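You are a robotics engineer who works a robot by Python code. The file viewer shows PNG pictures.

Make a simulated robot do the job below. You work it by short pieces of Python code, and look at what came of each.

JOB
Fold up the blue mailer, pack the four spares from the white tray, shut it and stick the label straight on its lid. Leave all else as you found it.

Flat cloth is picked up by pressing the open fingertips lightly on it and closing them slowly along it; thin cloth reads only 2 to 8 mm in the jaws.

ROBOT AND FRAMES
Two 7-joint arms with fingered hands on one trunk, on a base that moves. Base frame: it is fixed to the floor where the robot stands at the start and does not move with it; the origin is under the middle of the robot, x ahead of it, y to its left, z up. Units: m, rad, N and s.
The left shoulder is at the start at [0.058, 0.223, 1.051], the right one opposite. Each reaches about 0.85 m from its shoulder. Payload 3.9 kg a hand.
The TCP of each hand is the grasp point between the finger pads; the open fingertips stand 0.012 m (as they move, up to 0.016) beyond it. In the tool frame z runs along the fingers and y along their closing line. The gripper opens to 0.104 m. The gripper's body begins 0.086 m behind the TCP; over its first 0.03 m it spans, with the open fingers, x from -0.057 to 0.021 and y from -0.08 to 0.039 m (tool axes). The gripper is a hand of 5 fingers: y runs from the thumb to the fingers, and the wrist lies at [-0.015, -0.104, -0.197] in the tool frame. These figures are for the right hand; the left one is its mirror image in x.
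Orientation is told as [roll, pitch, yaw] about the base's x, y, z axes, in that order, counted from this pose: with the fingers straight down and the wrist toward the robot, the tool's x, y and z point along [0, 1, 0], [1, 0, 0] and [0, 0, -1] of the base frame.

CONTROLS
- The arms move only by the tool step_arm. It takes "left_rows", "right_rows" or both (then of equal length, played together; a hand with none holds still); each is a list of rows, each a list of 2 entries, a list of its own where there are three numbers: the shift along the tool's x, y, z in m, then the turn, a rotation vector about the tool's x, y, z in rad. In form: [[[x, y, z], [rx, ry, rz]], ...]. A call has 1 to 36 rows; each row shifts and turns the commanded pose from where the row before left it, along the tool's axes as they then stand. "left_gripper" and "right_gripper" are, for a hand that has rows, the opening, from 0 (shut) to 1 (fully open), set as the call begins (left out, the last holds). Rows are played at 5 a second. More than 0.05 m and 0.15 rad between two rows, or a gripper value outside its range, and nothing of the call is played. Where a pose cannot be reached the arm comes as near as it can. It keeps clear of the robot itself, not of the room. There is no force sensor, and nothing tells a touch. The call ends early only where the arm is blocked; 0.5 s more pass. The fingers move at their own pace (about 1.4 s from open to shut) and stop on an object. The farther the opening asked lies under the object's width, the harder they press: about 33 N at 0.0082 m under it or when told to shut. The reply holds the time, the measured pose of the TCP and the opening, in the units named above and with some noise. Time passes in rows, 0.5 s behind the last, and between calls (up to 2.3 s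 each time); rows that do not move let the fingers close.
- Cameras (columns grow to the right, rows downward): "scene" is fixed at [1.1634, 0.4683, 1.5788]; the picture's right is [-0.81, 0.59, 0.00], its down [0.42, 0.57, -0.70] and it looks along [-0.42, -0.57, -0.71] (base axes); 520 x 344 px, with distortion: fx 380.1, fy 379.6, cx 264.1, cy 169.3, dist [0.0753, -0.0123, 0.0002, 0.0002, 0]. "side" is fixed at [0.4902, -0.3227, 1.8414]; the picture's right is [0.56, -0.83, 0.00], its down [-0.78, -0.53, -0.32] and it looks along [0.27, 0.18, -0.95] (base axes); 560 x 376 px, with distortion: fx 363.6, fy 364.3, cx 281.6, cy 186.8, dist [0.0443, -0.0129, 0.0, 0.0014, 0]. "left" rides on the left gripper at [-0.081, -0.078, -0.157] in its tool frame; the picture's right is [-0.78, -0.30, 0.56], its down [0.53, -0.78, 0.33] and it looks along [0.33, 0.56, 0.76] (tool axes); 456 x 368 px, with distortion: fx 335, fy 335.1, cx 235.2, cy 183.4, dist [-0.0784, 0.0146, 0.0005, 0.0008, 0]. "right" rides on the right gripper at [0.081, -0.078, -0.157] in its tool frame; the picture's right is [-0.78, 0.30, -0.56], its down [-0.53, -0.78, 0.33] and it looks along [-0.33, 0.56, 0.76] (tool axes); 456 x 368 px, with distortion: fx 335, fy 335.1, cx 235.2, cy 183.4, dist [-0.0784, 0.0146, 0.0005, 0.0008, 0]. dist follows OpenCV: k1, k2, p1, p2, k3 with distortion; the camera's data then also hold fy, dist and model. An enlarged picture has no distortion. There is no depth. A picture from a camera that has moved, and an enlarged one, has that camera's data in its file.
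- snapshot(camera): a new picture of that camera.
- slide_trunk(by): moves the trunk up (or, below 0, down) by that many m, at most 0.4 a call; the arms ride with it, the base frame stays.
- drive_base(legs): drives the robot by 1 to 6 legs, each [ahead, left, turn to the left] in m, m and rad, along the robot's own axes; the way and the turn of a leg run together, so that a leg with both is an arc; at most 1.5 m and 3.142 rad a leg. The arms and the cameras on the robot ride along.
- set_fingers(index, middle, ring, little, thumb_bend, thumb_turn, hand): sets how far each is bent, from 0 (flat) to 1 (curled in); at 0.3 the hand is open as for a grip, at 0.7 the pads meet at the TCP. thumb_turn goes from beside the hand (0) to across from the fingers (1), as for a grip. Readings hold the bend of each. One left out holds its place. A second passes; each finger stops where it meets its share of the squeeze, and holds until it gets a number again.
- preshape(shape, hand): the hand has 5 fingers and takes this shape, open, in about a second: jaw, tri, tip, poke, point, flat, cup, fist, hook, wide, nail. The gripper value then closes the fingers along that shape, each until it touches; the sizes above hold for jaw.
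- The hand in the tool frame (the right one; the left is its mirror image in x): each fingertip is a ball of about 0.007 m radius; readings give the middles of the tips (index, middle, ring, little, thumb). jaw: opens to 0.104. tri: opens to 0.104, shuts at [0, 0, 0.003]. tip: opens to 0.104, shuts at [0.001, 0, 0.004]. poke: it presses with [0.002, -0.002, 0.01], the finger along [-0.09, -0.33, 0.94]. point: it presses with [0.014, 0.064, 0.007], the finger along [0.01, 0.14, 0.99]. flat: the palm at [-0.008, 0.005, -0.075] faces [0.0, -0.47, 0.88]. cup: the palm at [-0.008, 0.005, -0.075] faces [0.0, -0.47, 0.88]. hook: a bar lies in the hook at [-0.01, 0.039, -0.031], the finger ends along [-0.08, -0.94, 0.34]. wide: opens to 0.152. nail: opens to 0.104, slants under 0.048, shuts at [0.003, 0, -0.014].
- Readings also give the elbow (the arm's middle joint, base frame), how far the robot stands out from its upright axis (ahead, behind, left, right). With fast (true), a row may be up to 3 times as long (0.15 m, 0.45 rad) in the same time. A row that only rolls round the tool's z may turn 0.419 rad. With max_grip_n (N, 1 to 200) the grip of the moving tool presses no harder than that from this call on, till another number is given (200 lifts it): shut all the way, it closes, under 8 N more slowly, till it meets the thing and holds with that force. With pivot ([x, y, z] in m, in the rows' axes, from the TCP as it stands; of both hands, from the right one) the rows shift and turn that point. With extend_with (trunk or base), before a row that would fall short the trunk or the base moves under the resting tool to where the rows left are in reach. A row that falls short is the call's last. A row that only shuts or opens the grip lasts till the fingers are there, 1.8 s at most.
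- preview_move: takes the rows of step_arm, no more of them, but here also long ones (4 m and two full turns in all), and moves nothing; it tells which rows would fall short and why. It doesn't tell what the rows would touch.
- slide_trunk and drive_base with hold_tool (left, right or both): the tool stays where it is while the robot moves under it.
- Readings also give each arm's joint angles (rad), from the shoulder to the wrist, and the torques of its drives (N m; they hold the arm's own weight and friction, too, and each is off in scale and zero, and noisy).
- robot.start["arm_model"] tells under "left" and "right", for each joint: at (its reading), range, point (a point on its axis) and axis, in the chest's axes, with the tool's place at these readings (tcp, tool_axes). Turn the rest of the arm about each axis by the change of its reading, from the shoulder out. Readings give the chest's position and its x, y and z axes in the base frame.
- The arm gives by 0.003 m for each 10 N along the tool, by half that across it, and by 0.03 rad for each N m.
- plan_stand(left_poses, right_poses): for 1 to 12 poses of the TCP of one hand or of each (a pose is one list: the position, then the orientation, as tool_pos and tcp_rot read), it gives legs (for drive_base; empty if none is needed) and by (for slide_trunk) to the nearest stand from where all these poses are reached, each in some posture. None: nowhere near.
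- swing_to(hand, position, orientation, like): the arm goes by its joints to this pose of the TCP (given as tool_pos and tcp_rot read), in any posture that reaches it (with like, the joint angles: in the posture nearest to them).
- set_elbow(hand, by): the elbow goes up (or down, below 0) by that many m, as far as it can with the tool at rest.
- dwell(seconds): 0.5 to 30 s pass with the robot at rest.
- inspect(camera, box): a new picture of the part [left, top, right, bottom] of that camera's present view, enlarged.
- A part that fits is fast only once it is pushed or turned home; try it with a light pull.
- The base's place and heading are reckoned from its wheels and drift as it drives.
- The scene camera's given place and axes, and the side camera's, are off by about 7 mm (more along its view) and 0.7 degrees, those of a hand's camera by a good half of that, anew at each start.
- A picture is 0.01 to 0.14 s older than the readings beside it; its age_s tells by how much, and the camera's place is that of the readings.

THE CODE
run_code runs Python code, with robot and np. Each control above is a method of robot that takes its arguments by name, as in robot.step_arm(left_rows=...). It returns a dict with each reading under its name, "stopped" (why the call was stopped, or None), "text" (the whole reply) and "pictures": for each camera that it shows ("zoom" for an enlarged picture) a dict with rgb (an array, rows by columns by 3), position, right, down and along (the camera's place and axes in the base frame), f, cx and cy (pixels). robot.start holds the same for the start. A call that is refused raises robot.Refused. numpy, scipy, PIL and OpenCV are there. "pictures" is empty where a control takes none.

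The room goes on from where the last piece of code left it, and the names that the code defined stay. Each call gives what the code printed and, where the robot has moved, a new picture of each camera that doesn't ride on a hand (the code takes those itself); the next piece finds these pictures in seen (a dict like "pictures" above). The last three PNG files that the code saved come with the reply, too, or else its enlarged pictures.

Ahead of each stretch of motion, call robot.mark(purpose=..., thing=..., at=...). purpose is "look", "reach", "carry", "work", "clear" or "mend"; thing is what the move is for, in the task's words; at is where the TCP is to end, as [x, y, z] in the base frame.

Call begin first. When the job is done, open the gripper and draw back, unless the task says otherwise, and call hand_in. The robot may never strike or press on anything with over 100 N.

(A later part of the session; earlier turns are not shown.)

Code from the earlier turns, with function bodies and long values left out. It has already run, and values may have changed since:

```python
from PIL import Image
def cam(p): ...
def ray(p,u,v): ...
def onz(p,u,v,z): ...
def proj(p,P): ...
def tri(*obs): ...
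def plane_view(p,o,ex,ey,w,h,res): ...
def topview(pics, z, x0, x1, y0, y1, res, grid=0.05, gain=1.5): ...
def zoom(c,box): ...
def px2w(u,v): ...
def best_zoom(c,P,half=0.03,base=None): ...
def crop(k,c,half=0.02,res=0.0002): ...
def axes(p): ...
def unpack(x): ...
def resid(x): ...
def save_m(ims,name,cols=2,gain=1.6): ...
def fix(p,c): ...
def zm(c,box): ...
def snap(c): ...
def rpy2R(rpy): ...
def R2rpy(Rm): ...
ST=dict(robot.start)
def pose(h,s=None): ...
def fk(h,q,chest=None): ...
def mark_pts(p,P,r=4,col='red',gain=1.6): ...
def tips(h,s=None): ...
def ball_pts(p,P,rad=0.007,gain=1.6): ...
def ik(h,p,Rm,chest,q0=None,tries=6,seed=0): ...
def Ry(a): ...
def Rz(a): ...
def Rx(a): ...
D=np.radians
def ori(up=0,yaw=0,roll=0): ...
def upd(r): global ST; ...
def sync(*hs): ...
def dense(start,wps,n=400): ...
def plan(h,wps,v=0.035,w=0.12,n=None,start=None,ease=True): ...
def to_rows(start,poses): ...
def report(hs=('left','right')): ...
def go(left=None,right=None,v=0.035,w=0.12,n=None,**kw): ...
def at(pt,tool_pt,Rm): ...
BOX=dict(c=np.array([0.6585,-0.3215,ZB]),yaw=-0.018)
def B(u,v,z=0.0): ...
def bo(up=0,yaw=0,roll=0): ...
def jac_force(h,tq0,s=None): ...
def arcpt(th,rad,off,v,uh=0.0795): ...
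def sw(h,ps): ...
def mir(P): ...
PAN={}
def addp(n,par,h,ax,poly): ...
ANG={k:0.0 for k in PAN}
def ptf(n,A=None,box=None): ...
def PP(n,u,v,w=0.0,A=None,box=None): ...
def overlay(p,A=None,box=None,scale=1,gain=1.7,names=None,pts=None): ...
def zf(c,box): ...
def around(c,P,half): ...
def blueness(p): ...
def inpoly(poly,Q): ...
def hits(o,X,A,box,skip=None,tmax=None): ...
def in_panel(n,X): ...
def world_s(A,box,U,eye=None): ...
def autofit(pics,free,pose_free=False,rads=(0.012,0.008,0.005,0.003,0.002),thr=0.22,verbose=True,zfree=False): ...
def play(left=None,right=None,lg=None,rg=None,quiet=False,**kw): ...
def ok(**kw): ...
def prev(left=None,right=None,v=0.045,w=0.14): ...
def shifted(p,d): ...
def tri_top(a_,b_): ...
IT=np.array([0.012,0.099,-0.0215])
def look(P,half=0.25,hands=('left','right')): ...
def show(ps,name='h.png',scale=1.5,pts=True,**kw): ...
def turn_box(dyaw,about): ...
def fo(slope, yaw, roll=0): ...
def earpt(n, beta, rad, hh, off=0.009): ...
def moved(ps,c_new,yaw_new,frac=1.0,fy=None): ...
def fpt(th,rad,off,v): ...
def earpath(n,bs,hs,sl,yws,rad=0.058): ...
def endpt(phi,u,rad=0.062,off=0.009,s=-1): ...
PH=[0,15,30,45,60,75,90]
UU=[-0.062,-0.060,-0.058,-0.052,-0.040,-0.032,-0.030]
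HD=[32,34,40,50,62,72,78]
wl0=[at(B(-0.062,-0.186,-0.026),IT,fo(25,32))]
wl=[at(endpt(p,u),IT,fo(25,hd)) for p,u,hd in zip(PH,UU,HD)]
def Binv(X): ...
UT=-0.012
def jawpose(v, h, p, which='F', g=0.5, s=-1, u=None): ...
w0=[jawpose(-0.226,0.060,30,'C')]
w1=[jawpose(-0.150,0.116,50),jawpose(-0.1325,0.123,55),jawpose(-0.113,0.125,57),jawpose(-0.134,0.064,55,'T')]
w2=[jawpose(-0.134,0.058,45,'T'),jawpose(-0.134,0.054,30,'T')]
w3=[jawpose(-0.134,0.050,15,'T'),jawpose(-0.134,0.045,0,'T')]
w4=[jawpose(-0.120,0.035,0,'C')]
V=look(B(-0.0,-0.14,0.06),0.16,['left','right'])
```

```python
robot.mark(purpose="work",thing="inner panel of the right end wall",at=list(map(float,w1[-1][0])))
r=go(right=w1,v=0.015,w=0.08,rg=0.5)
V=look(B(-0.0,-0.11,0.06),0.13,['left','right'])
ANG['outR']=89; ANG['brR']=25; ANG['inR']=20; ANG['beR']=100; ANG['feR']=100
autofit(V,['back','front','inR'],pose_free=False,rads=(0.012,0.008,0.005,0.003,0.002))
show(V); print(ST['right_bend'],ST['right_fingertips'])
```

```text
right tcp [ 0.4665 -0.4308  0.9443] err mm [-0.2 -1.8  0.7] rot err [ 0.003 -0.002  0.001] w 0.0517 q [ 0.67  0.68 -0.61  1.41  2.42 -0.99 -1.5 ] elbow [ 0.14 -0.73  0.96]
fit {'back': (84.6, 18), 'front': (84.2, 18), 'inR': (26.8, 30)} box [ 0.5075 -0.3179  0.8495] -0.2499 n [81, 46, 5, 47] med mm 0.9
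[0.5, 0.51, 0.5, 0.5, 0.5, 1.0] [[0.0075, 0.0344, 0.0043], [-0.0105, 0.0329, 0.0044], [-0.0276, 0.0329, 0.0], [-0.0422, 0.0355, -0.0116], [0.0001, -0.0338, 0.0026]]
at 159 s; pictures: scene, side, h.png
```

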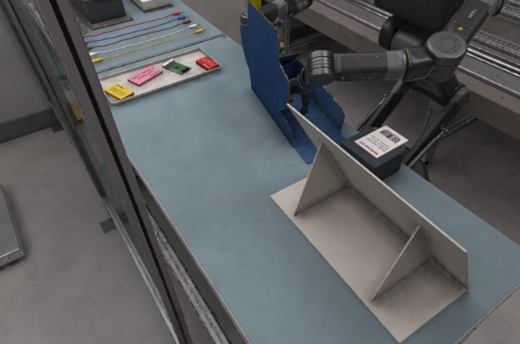

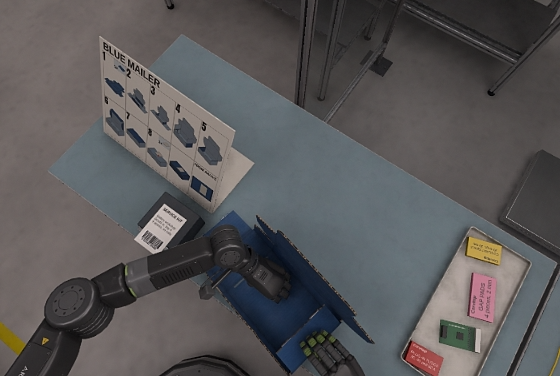

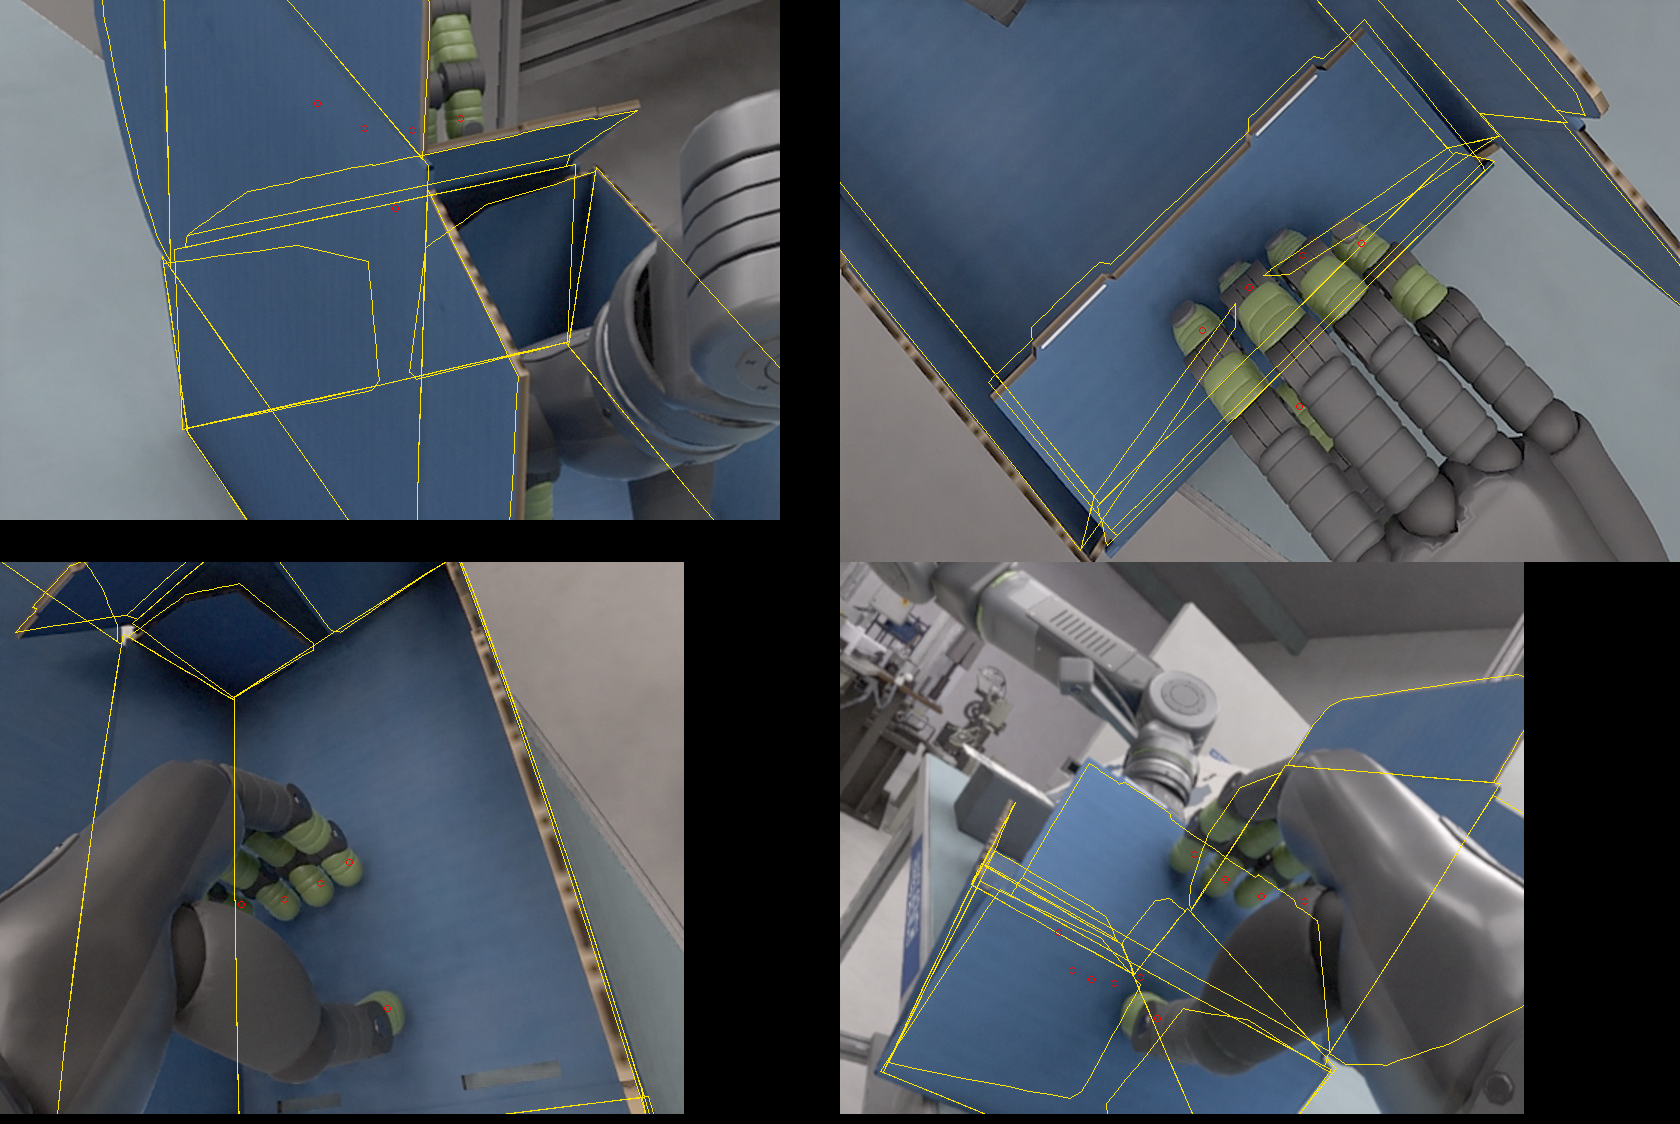

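```python
robot.mark(purpose="work",thing="inner panel of the right end wall",at=list(map(float,w3[-1][0])))
r=go(right=w2+w3,v=0.015,w=0.08)
V=look(B(-0.0,-0.10,0.05),0.13,['left','right'])
ANG['outR']=89; ANG['brR']=70; ANG['inR']=62
autofit(V,['back','front','inR','outR'],pose_free=False,rads=(0.012,0.008,0.005,0.003,0.002))
show(V); print(ST['right_bend'],ST['right_fingertips'])
```

```text
right tcp [ 0.4715 -0.4118  0.8986] err mm [0.4 0.  0.1] rot err [-0.005  0.    -0.002] w 0.0529 q [ 1.27  0.63 -1.25  1.48  1.63 -1.12 -0.61] elbow [ 0.23 -0.71  1.07]
fit {'back': (84.6, 16), 'front': (84.2, 19), 'inR': (65.6, 21), 'outR': (87.2, 27)} box [ 0.5075 -0.3179  0.8495] -0.2499 n [71, 43, 7, 31] med mm 0.78
[0.5, 0.5, 0.5, 0.5, 0.49, 1.0] [[0.0071, 0.0331, 0.0035], [-0.0107, 0.0326, 0.0036], [-0.0276, 0.0329, 0.0], [-0.0422, 0.0355, -0.0116], [0.0001, -0.0354, 0.0035]]
at 163 s; pictures: scene, side, h.png
```

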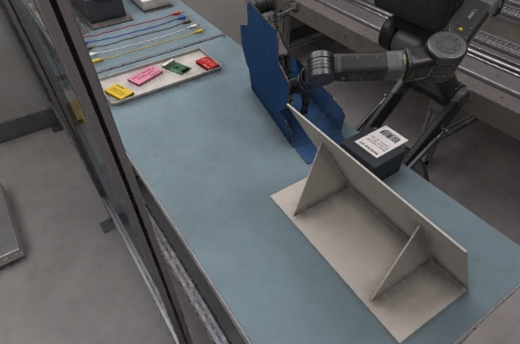

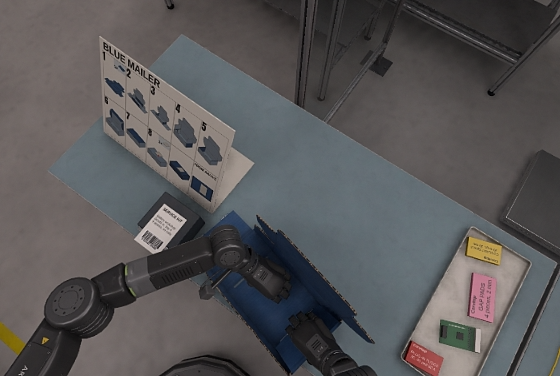

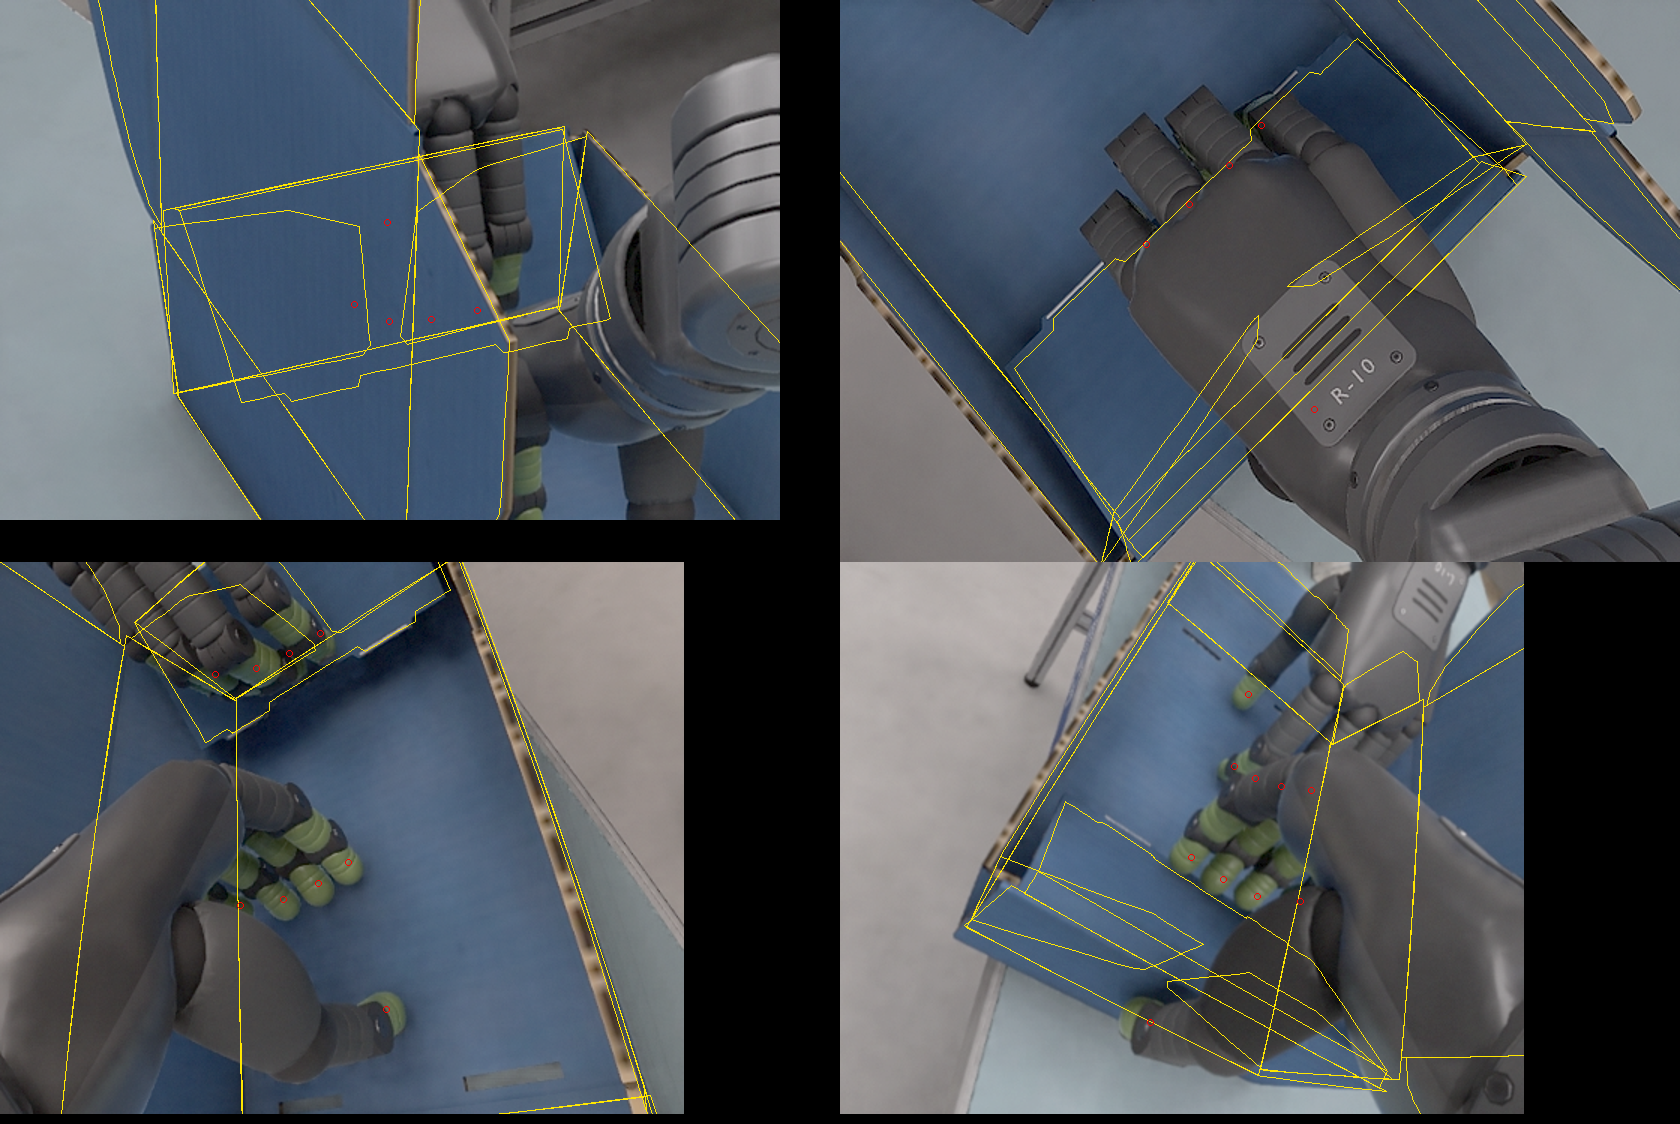

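```python
robot.mark(purpose="work",thing="inner panel of the right end wall",at=list(map(float,jawpose(-0.1215,0.036,0,'C')[0])))
p1=jawpose(-0.134,0.040,0,'T',g=0.37); p2=jawpose(-0.134,0.037,0,'T',g=0.25)
r=play(right=[p1,p2],rg=0.25,max_grip_n=15)
V=look(B(-0.0,-0.10,0.04),0.12,['left','right'])
ANG['brR']=82; ANG['inR']=76
autofit(V,['back','front','inR','outR'],pose_free=False,rads=(0.008,0.005,0.003,0.002))
Z1=around('left',B(0,-0.11,0.01),0.09)
save_m([overlay(V[1],scale=1.5),overlay(V[3],scale=1.5),overlay(Z1,scale=1.5),np.array(Image.fromarray(Z1['rgb']).resize((int(Z1['rgb'].shape[1]*1.5),int(Z1['rgb'].shape[0]*1.5))))],'h.png',2,1)
print(ST['right_bend'],ST['right_fingertips'])
```

```text
right tcp [ 0.4675 -0.4268  0.8895] err mm [-0.4 -2.4 -1. ] rot err [-0.004 -0.002 -0.001] w 0.0313 q [ 1.25  0.67 -1.24  1.5   1.64 -1.11 -0.64] elbow [ 0.23 -0.72  1.07]
fit {'back': (84.8, 15), 'front': (84.1, 16), 'inR': (76.0, 4), 'outR': (86.3, 28)} box [ 0.5075 -0.3179  0.8495] -0.2499 n [71, 28, 5, 26] med mm 0.66
[0.59, 0.58, 0.57, 0.61, 0.58, 1.0] [[0.0053, 0.0225, 0.0039], [-0.0109, 0.0224, 0.0023], [-0.0267, 0.0246, 0.0], [-0.0424, 0.0211, -0.0118], [0.0007, -0.0202, 0.0014]]
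at 165 s; pictures: scene, side, h.png
```

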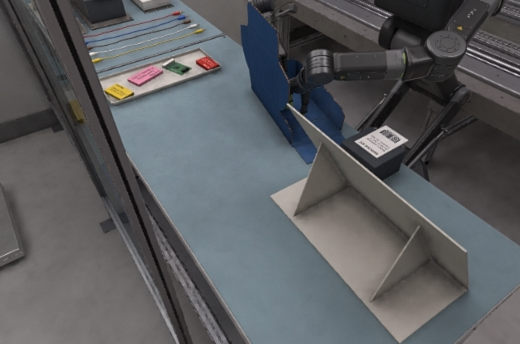

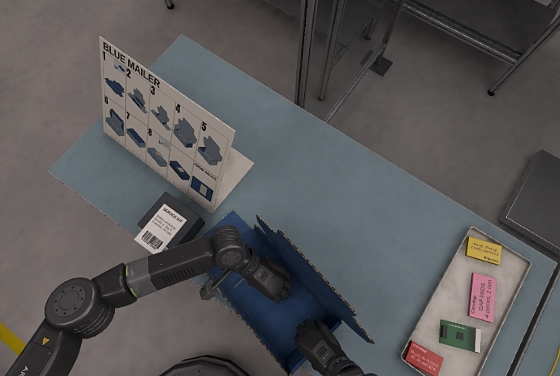

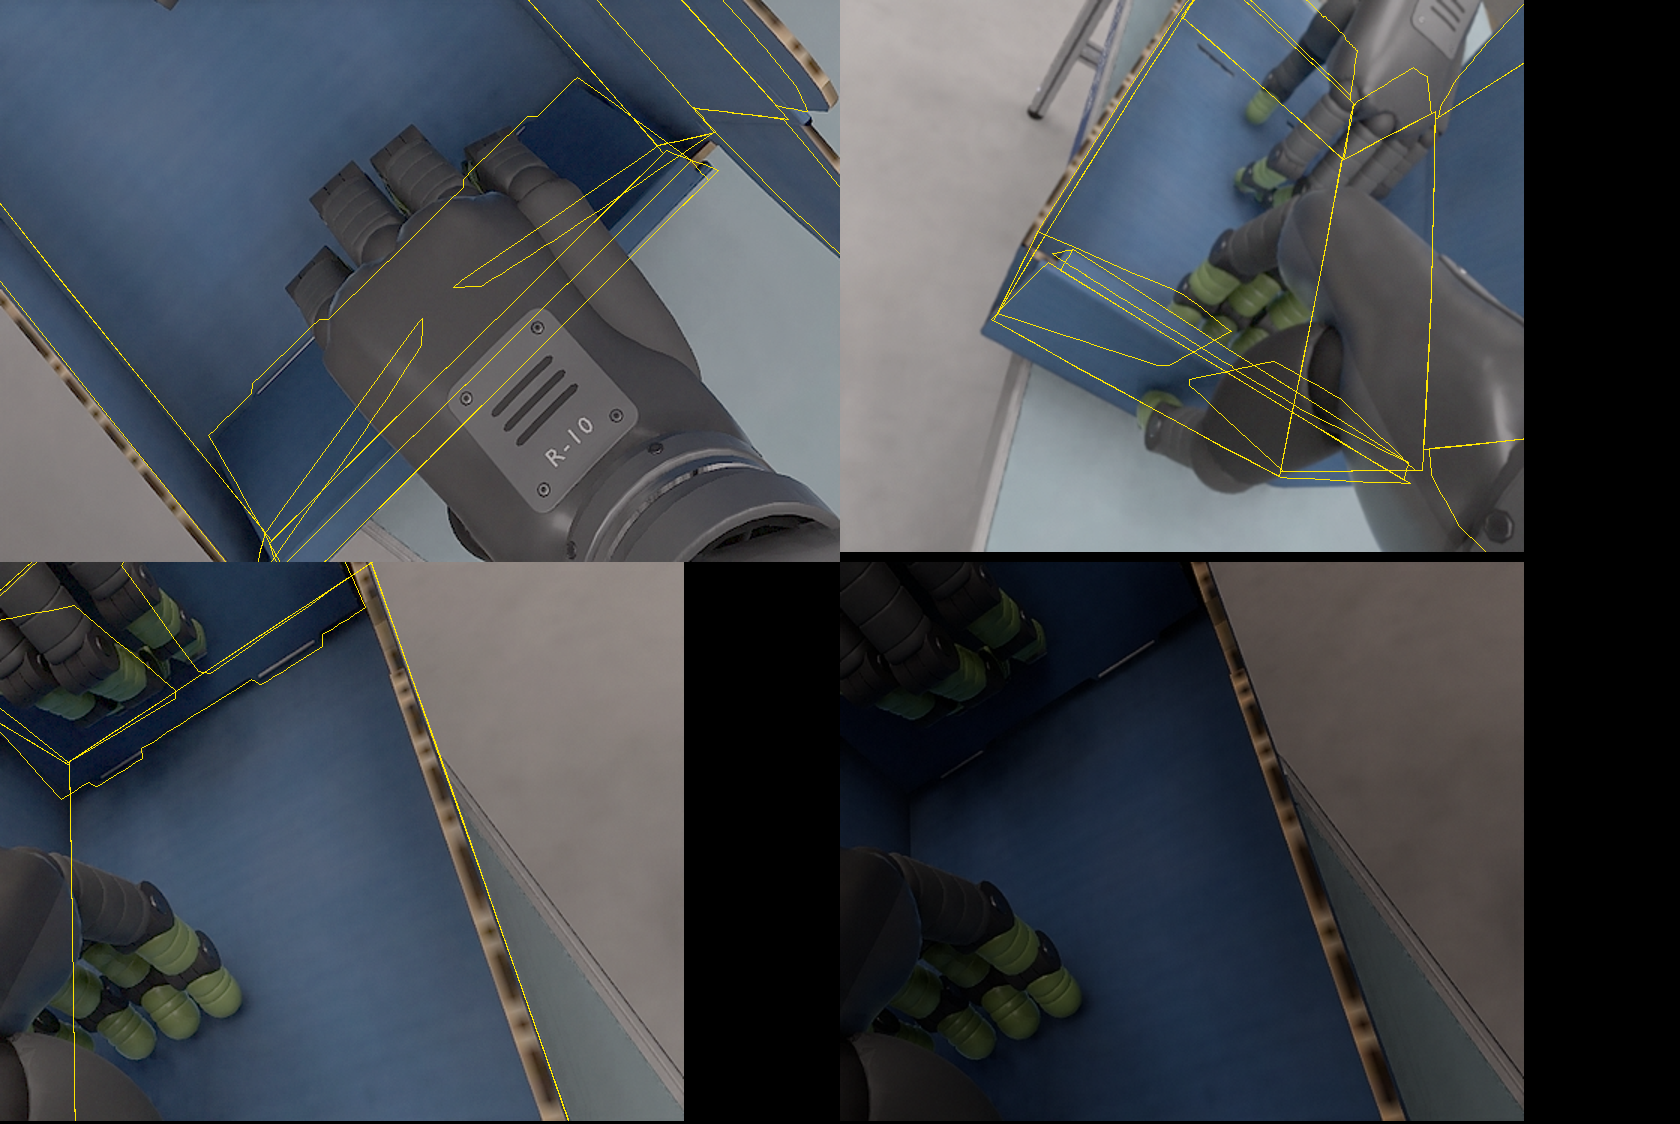

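```python
p3=jawpose(-0.1175,0.036,0,'C'); p4=jawpose(-0.1205,0.033,0,'C')
r=play(right=[p3,p4,p4,p4],rg=0.0,max_grip_n=20)
V=look(B(-0.0,-0.11,0.04),0.12,['left','right'])
ANG['outR']=90; ANG['brR']=90; ANG['inR']=90; ANG['beR']=90; ANG['feR']=90
def big(p,s=1.5,gain=True):
    a=p['rgb'].astype(float)
    if gain: a=255*(a/255)**0.6
    return np.array(Image.fromarray(a.clip(0,255).astype('uint8')).resize((int(a.shape[1]*s),int(a.shape[0]*s)),Image.LANCZOS))
Z1=around('left',B(0,-0.11,0.01),0.08)
save_m([overlay(V[1],scale=1.5),overlay(V[3],scale=1.5),overlay(Z1,scale=1.5),big(Z1)],'h.png',2,1)
print(ST['right_bend'],ST['right_fingertips'])
```

```text
right tcp [ 0.4659 -0.4348  0.8856] err mm [-0.1 -3.1  3.1] rot err [-0.002 -0.004 -0.003] w 0.019 q [ 1.23  0.69 -1.23  1.5   1.65 -1.1  -0.66] elbow [ 0.22 -0.73  1.07]
[0.68, 0.67, 0.64, 0.66, 0.64, 1.0] [[0.0049, 0.0122, 0.0016], [-0.0111, 0.0131, 0.0018], [-0.0275, 0.0156, -0.0004], [-0.0427, 0.015, -0.0125], [0.0006, -0.0105, -0.0005]]
at 166 s; pictures: scene, side, h.png
```

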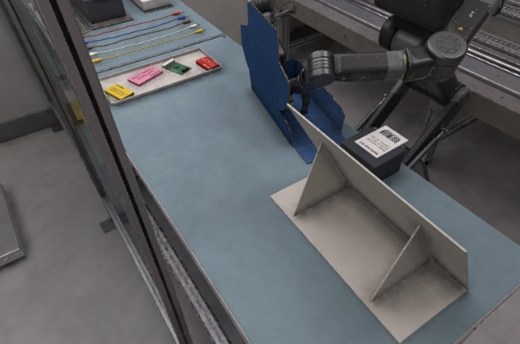

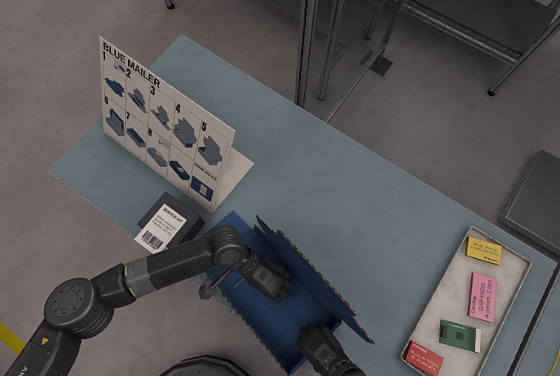

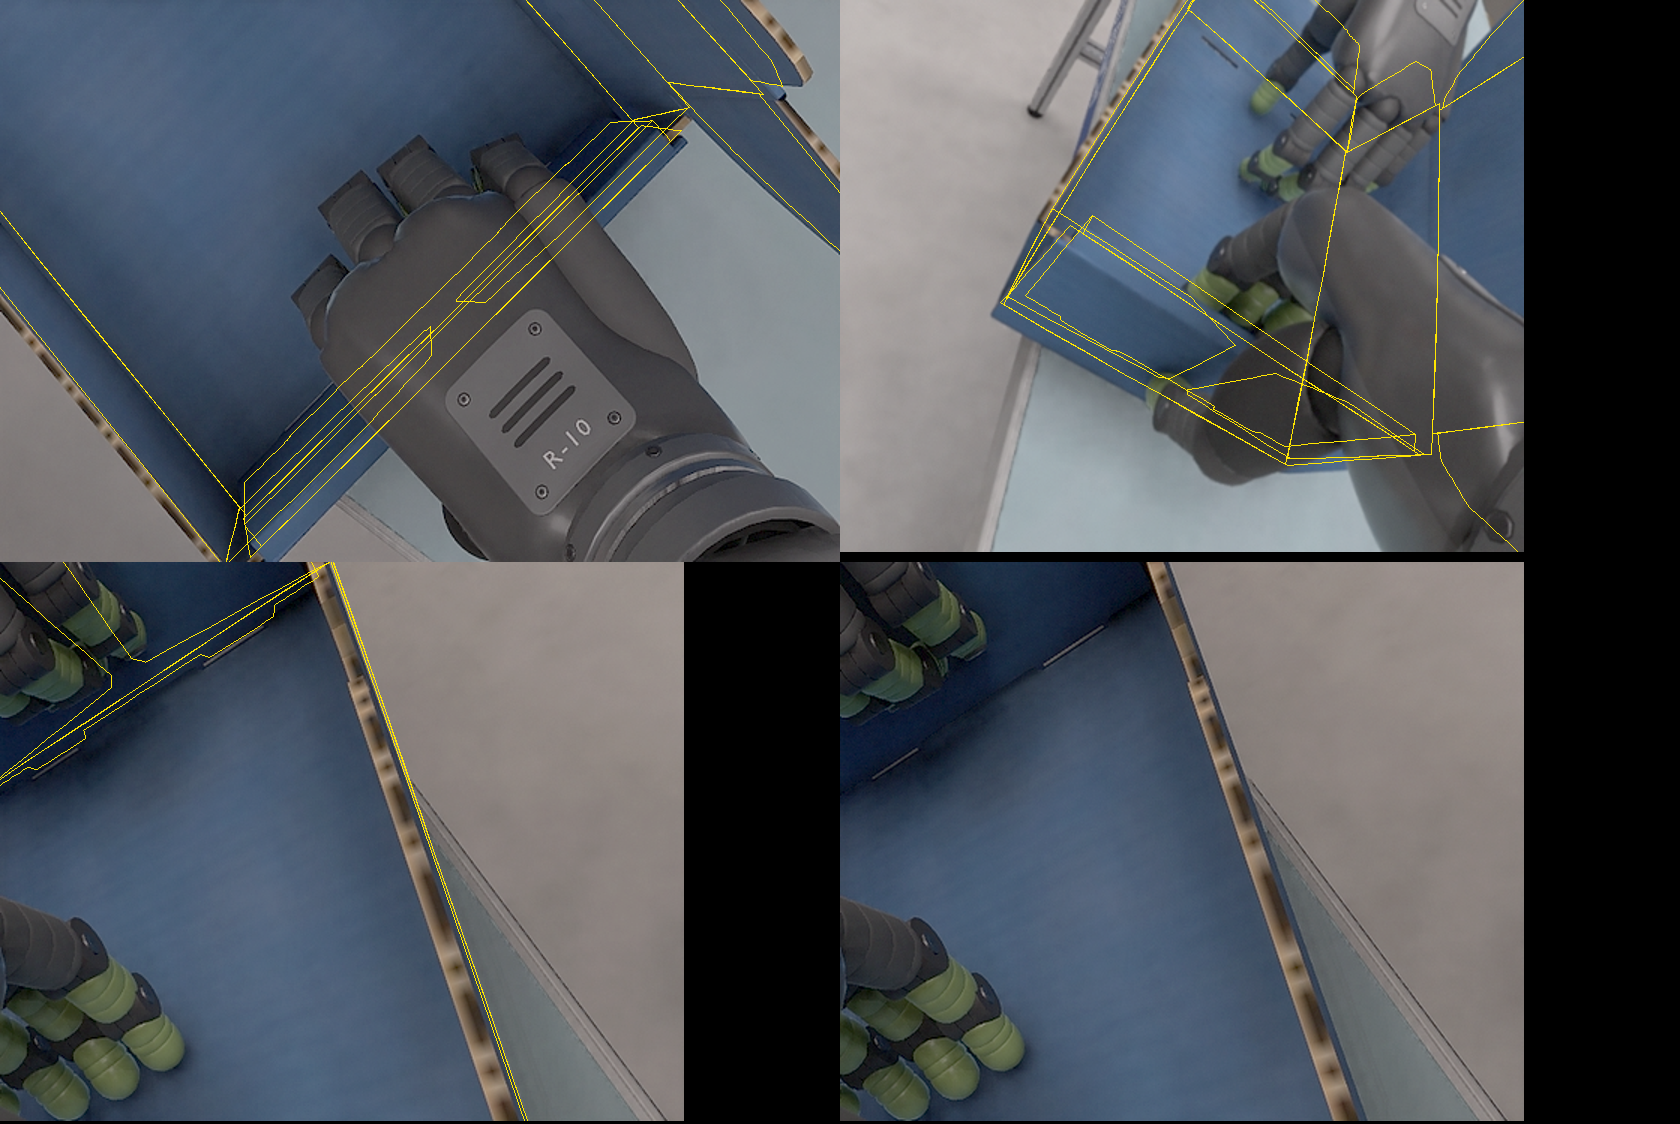

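```python
r=upd(robot.snapshot(camera='left')); print(ST['right_width'],ST['right_bend'],ST['right_fingertips'],ST['right_joint torques'])
L=snap('left')
Za=zm('left',[160,0,300,110])
Zs=around('side',B(0.06,-0.118,0.04),0.05); Zs2=around('side',B(-0.06,-0.118,0.04),0.05)
Zr=around('right',B(-0.07,-0.12,0.06),0.04)
def marks(p,s=1.5):
    a=big(p,s); 
    import cv2
    for sg in(-1,1):
        q=proj(p,np.array([B(sg*0.029,-0.115),B(sg*0.055,-0.115),B(sg*0.055,-0.120),B(sg*0.029,-0.120)]))*s
        cv2.polylines(a,[q.astype(np.int32)],True,(255,255,0),1)
    return a
a=marks(Za)
import cv2
for (x,y) in [(247,35),(280,14),(172,83),(198,65)]:
    X=onz(L,(x,y),BOX['c'][2]); print(Binv(X).round(4)); q=proj(Za,np.array([X]))[0]*1.5; cv2.circle(a,(int(q[0]),int(q[1])),3,(255,0,0),1)
save_m([a,marks(Zs),marks(Zs2),big(Zr)],'h.png',2,1)
```

```text
0.019 [0.68, 0.67, 0.64, 0.66, 0.64, 1.0] [[0.0049, 0.0122, 0.0016], [-0.0111, 0.0131, 0.0018], [-0.0275, 0.0156, -0.0004], [-0.0427, 0.015, -0.0125], [0.0006, -0.0105, -0.0005]] [17.78, -1.22, 4.76, 3.55, 0.31, 0.99, 0.02]
Traceback (most recent call last):
  File "code90", line 16, in <module>
    X=onz(L,(x,y),BOX['c'][2]); print(Binv(X).round(4)); q=proj(Za,np.array([X]))[0]*1.5; cv2.circle(a,(int(q[0]),int(q[1])),3,(255,0,0),1)
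TypeError: onz() missing 1 required positional argument: 'z'
at 166 s; pictures: 547_zoom.png, 548_zoom.png, 549_zoom.png
```

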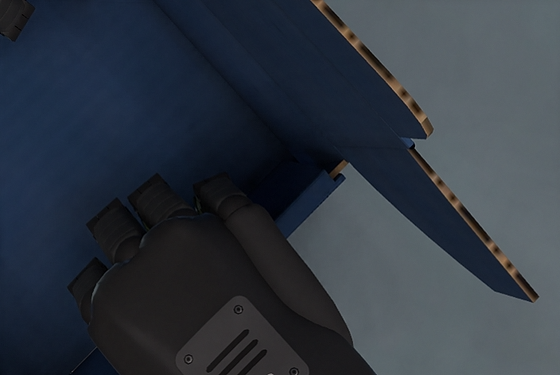

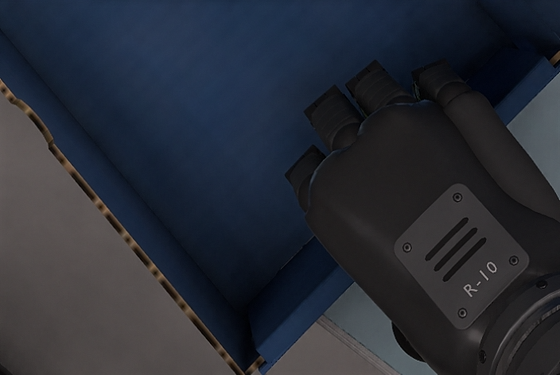

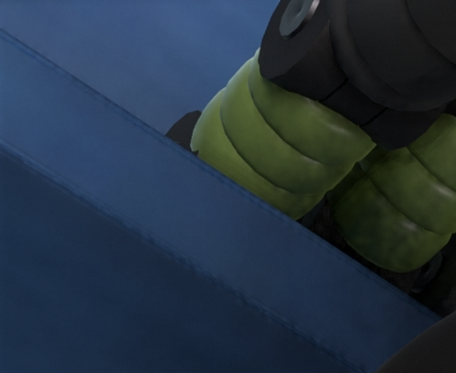

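```python
a=marks(Za)
for (x,y) in [(247,35),(280,14),(172,83),(198,65)]:
    X=onz(L,x,y,BOX['c'][2]); print(Binv(X).round(4)); q=proj(Za,np.array([X]))[0]*1.5; cv2.circle(a,(int(q[0]),int(q[1])),3,(255,0,0),1)
Zr=zm('right',[100,110,260,250])
save_m([a,marks(Zs),marks(Zs2),big(Zr)],'h.png',2,1)
```

```text
[-0.0232 -0.1183  0.    ]
[-0.0542 -0.1186  0.    ]
[ 0.0604 -0.1186  0.    ]
[ 0.0288 -0.1199  0.    ]
at 166 s; pictures: h.png
```

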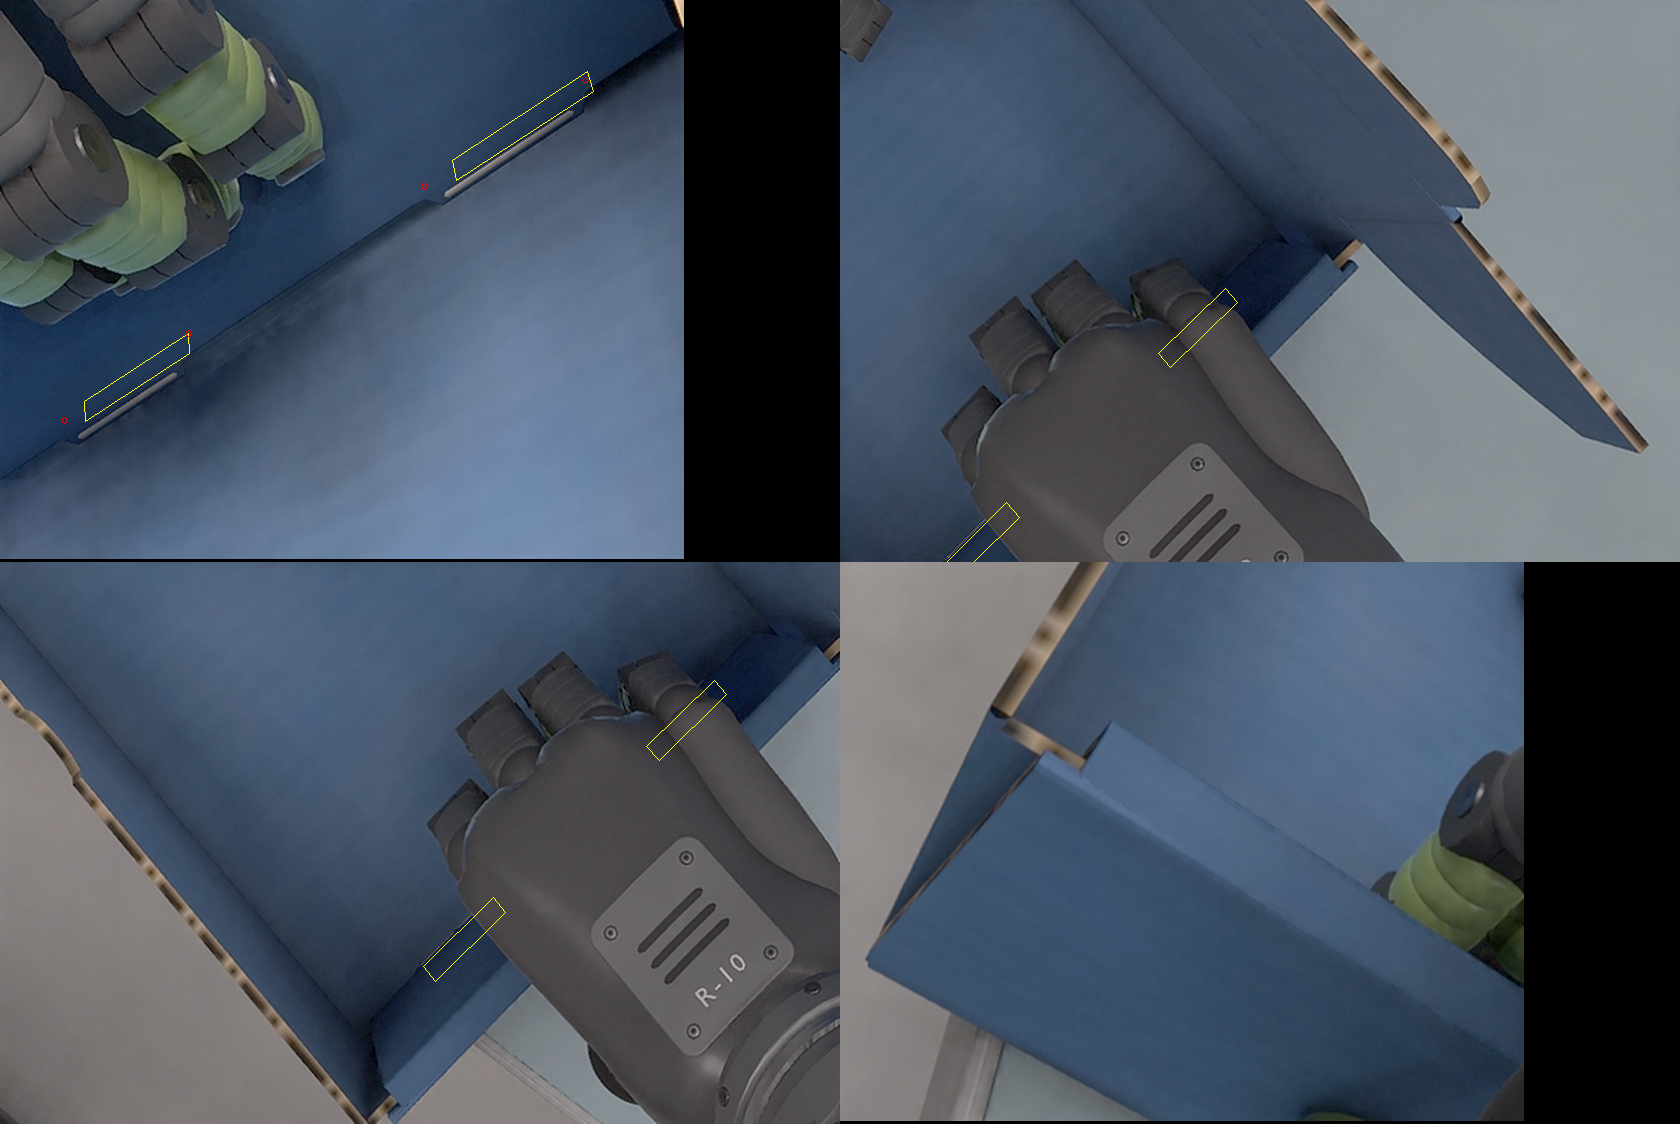

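```python
p5=jawpose(-0.1225,0.0365,0,'C')
r=play(right=[p5,p5,p5],rg=0.0,max_grip_n=35)
print(ST['right_bend'],ST['right_fingertips'])
Za=zm('left',[160,0,300,110]); Zs=around('side',B(0.0,-0.118,0.04),0.06); Zr=zm('right',[100,110,260,250])
a=marks(Za)
save_m([a,marks(Zs),big(snap('right')),big(Zr)],'h.png',2,1)
```

```text
right tcp [ 0.4656 -0.4378  0.8861] err mm [ 0.1 -4.2  0.1] rot err [-0.002 -0.003 -0.001] w 0.0119 q [ 1.23  0.7  -1.23  1.5   1.65 -1.11 -0.66] elbow [ 0.22 -0.73  1.07]
[0.7, 0.69, 0.68, 0.68, 0.65, 1.0] [[0.0049, 0.0096, 0.0011], [-0.0106, 0.0107, 0.0018], [-0.0265, 0.0116, -0.0011], [-0.0429, 0.0119, -0.0118], [0.0002, -0.0081, -0.0001]]
at 167 s; pictures: scene, side, h.png
```

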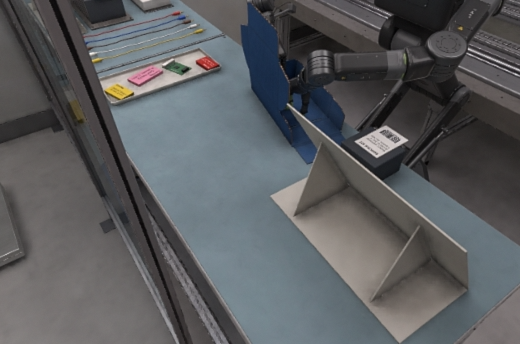

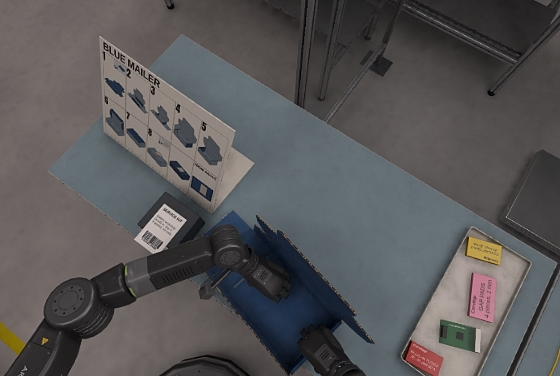

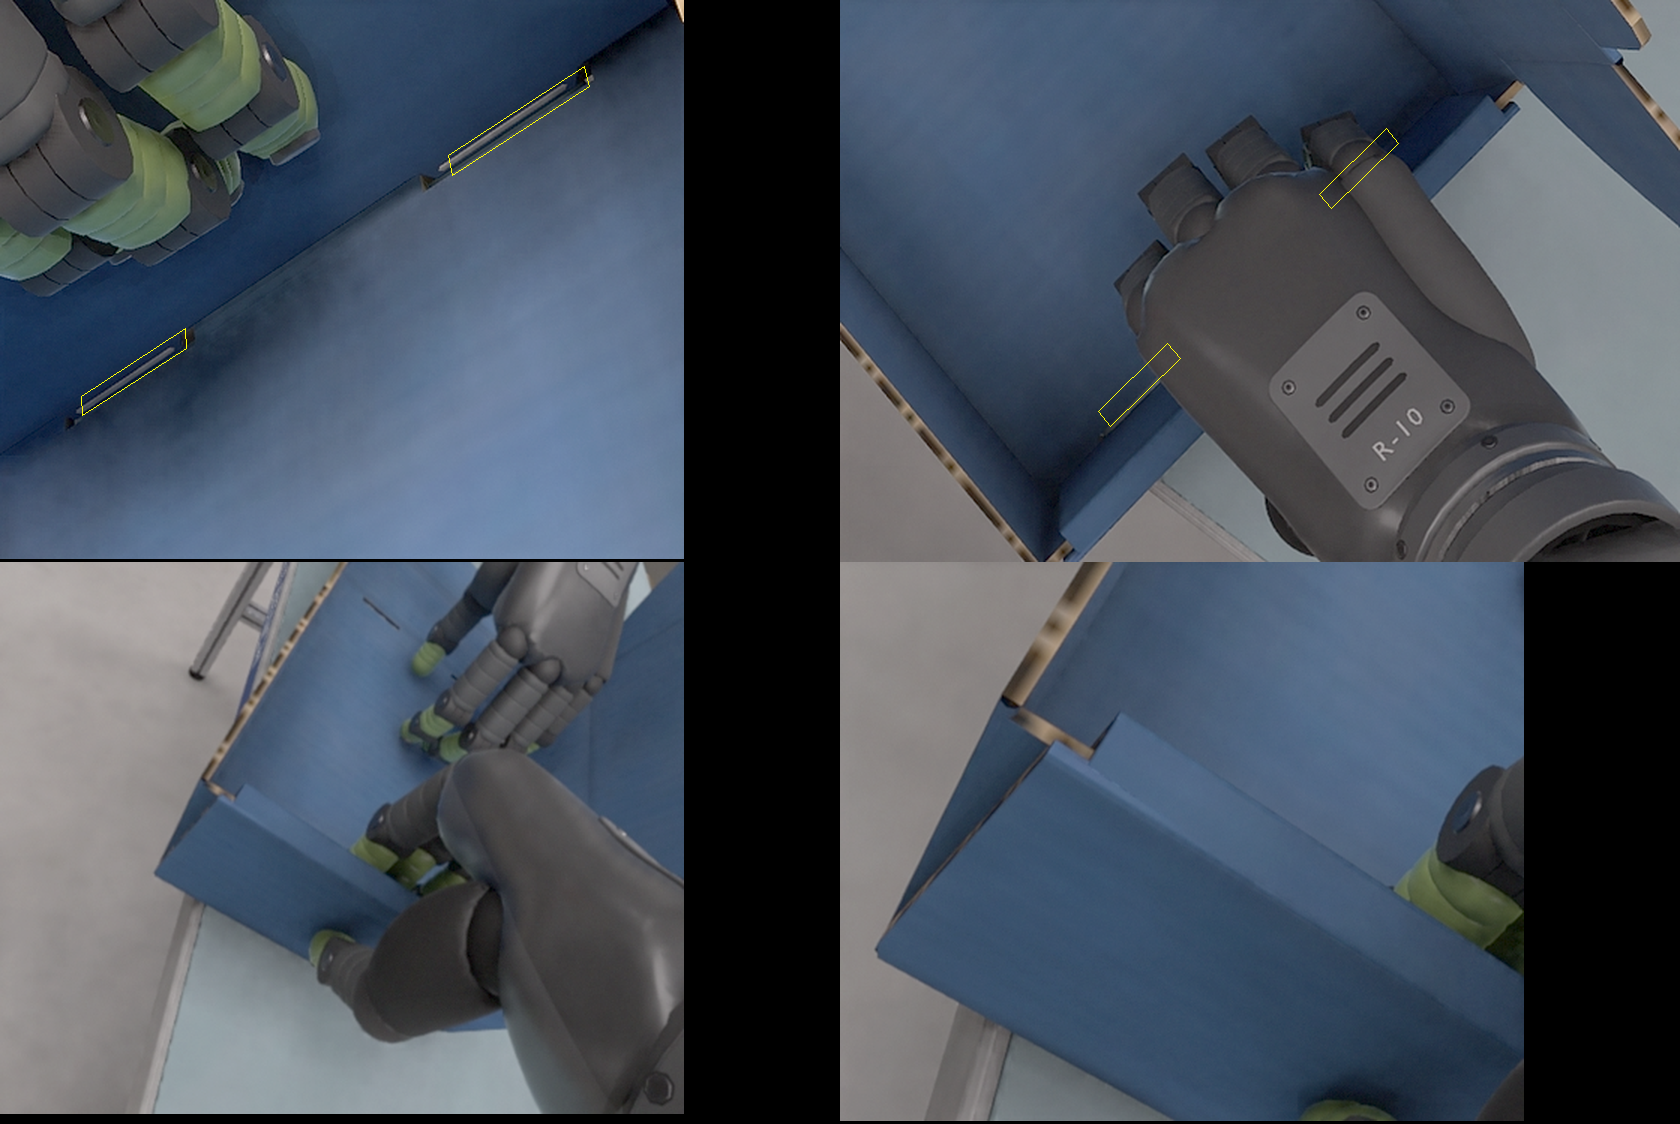

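```python
Za=zm('left',[222,0,298,61]); Zb=zm('left',[150,45,226,106])
Zs=around('side',B(-0.045,-0.118,0.0),0.02)
Zr=zm('right',[225,10,320,90])
save_m([big(Za,1.8),big(Zb,1.8),big(Zs),big(Zr)],'h.png',2,1)
```

```text
at 167 s; pictures: h.png
```

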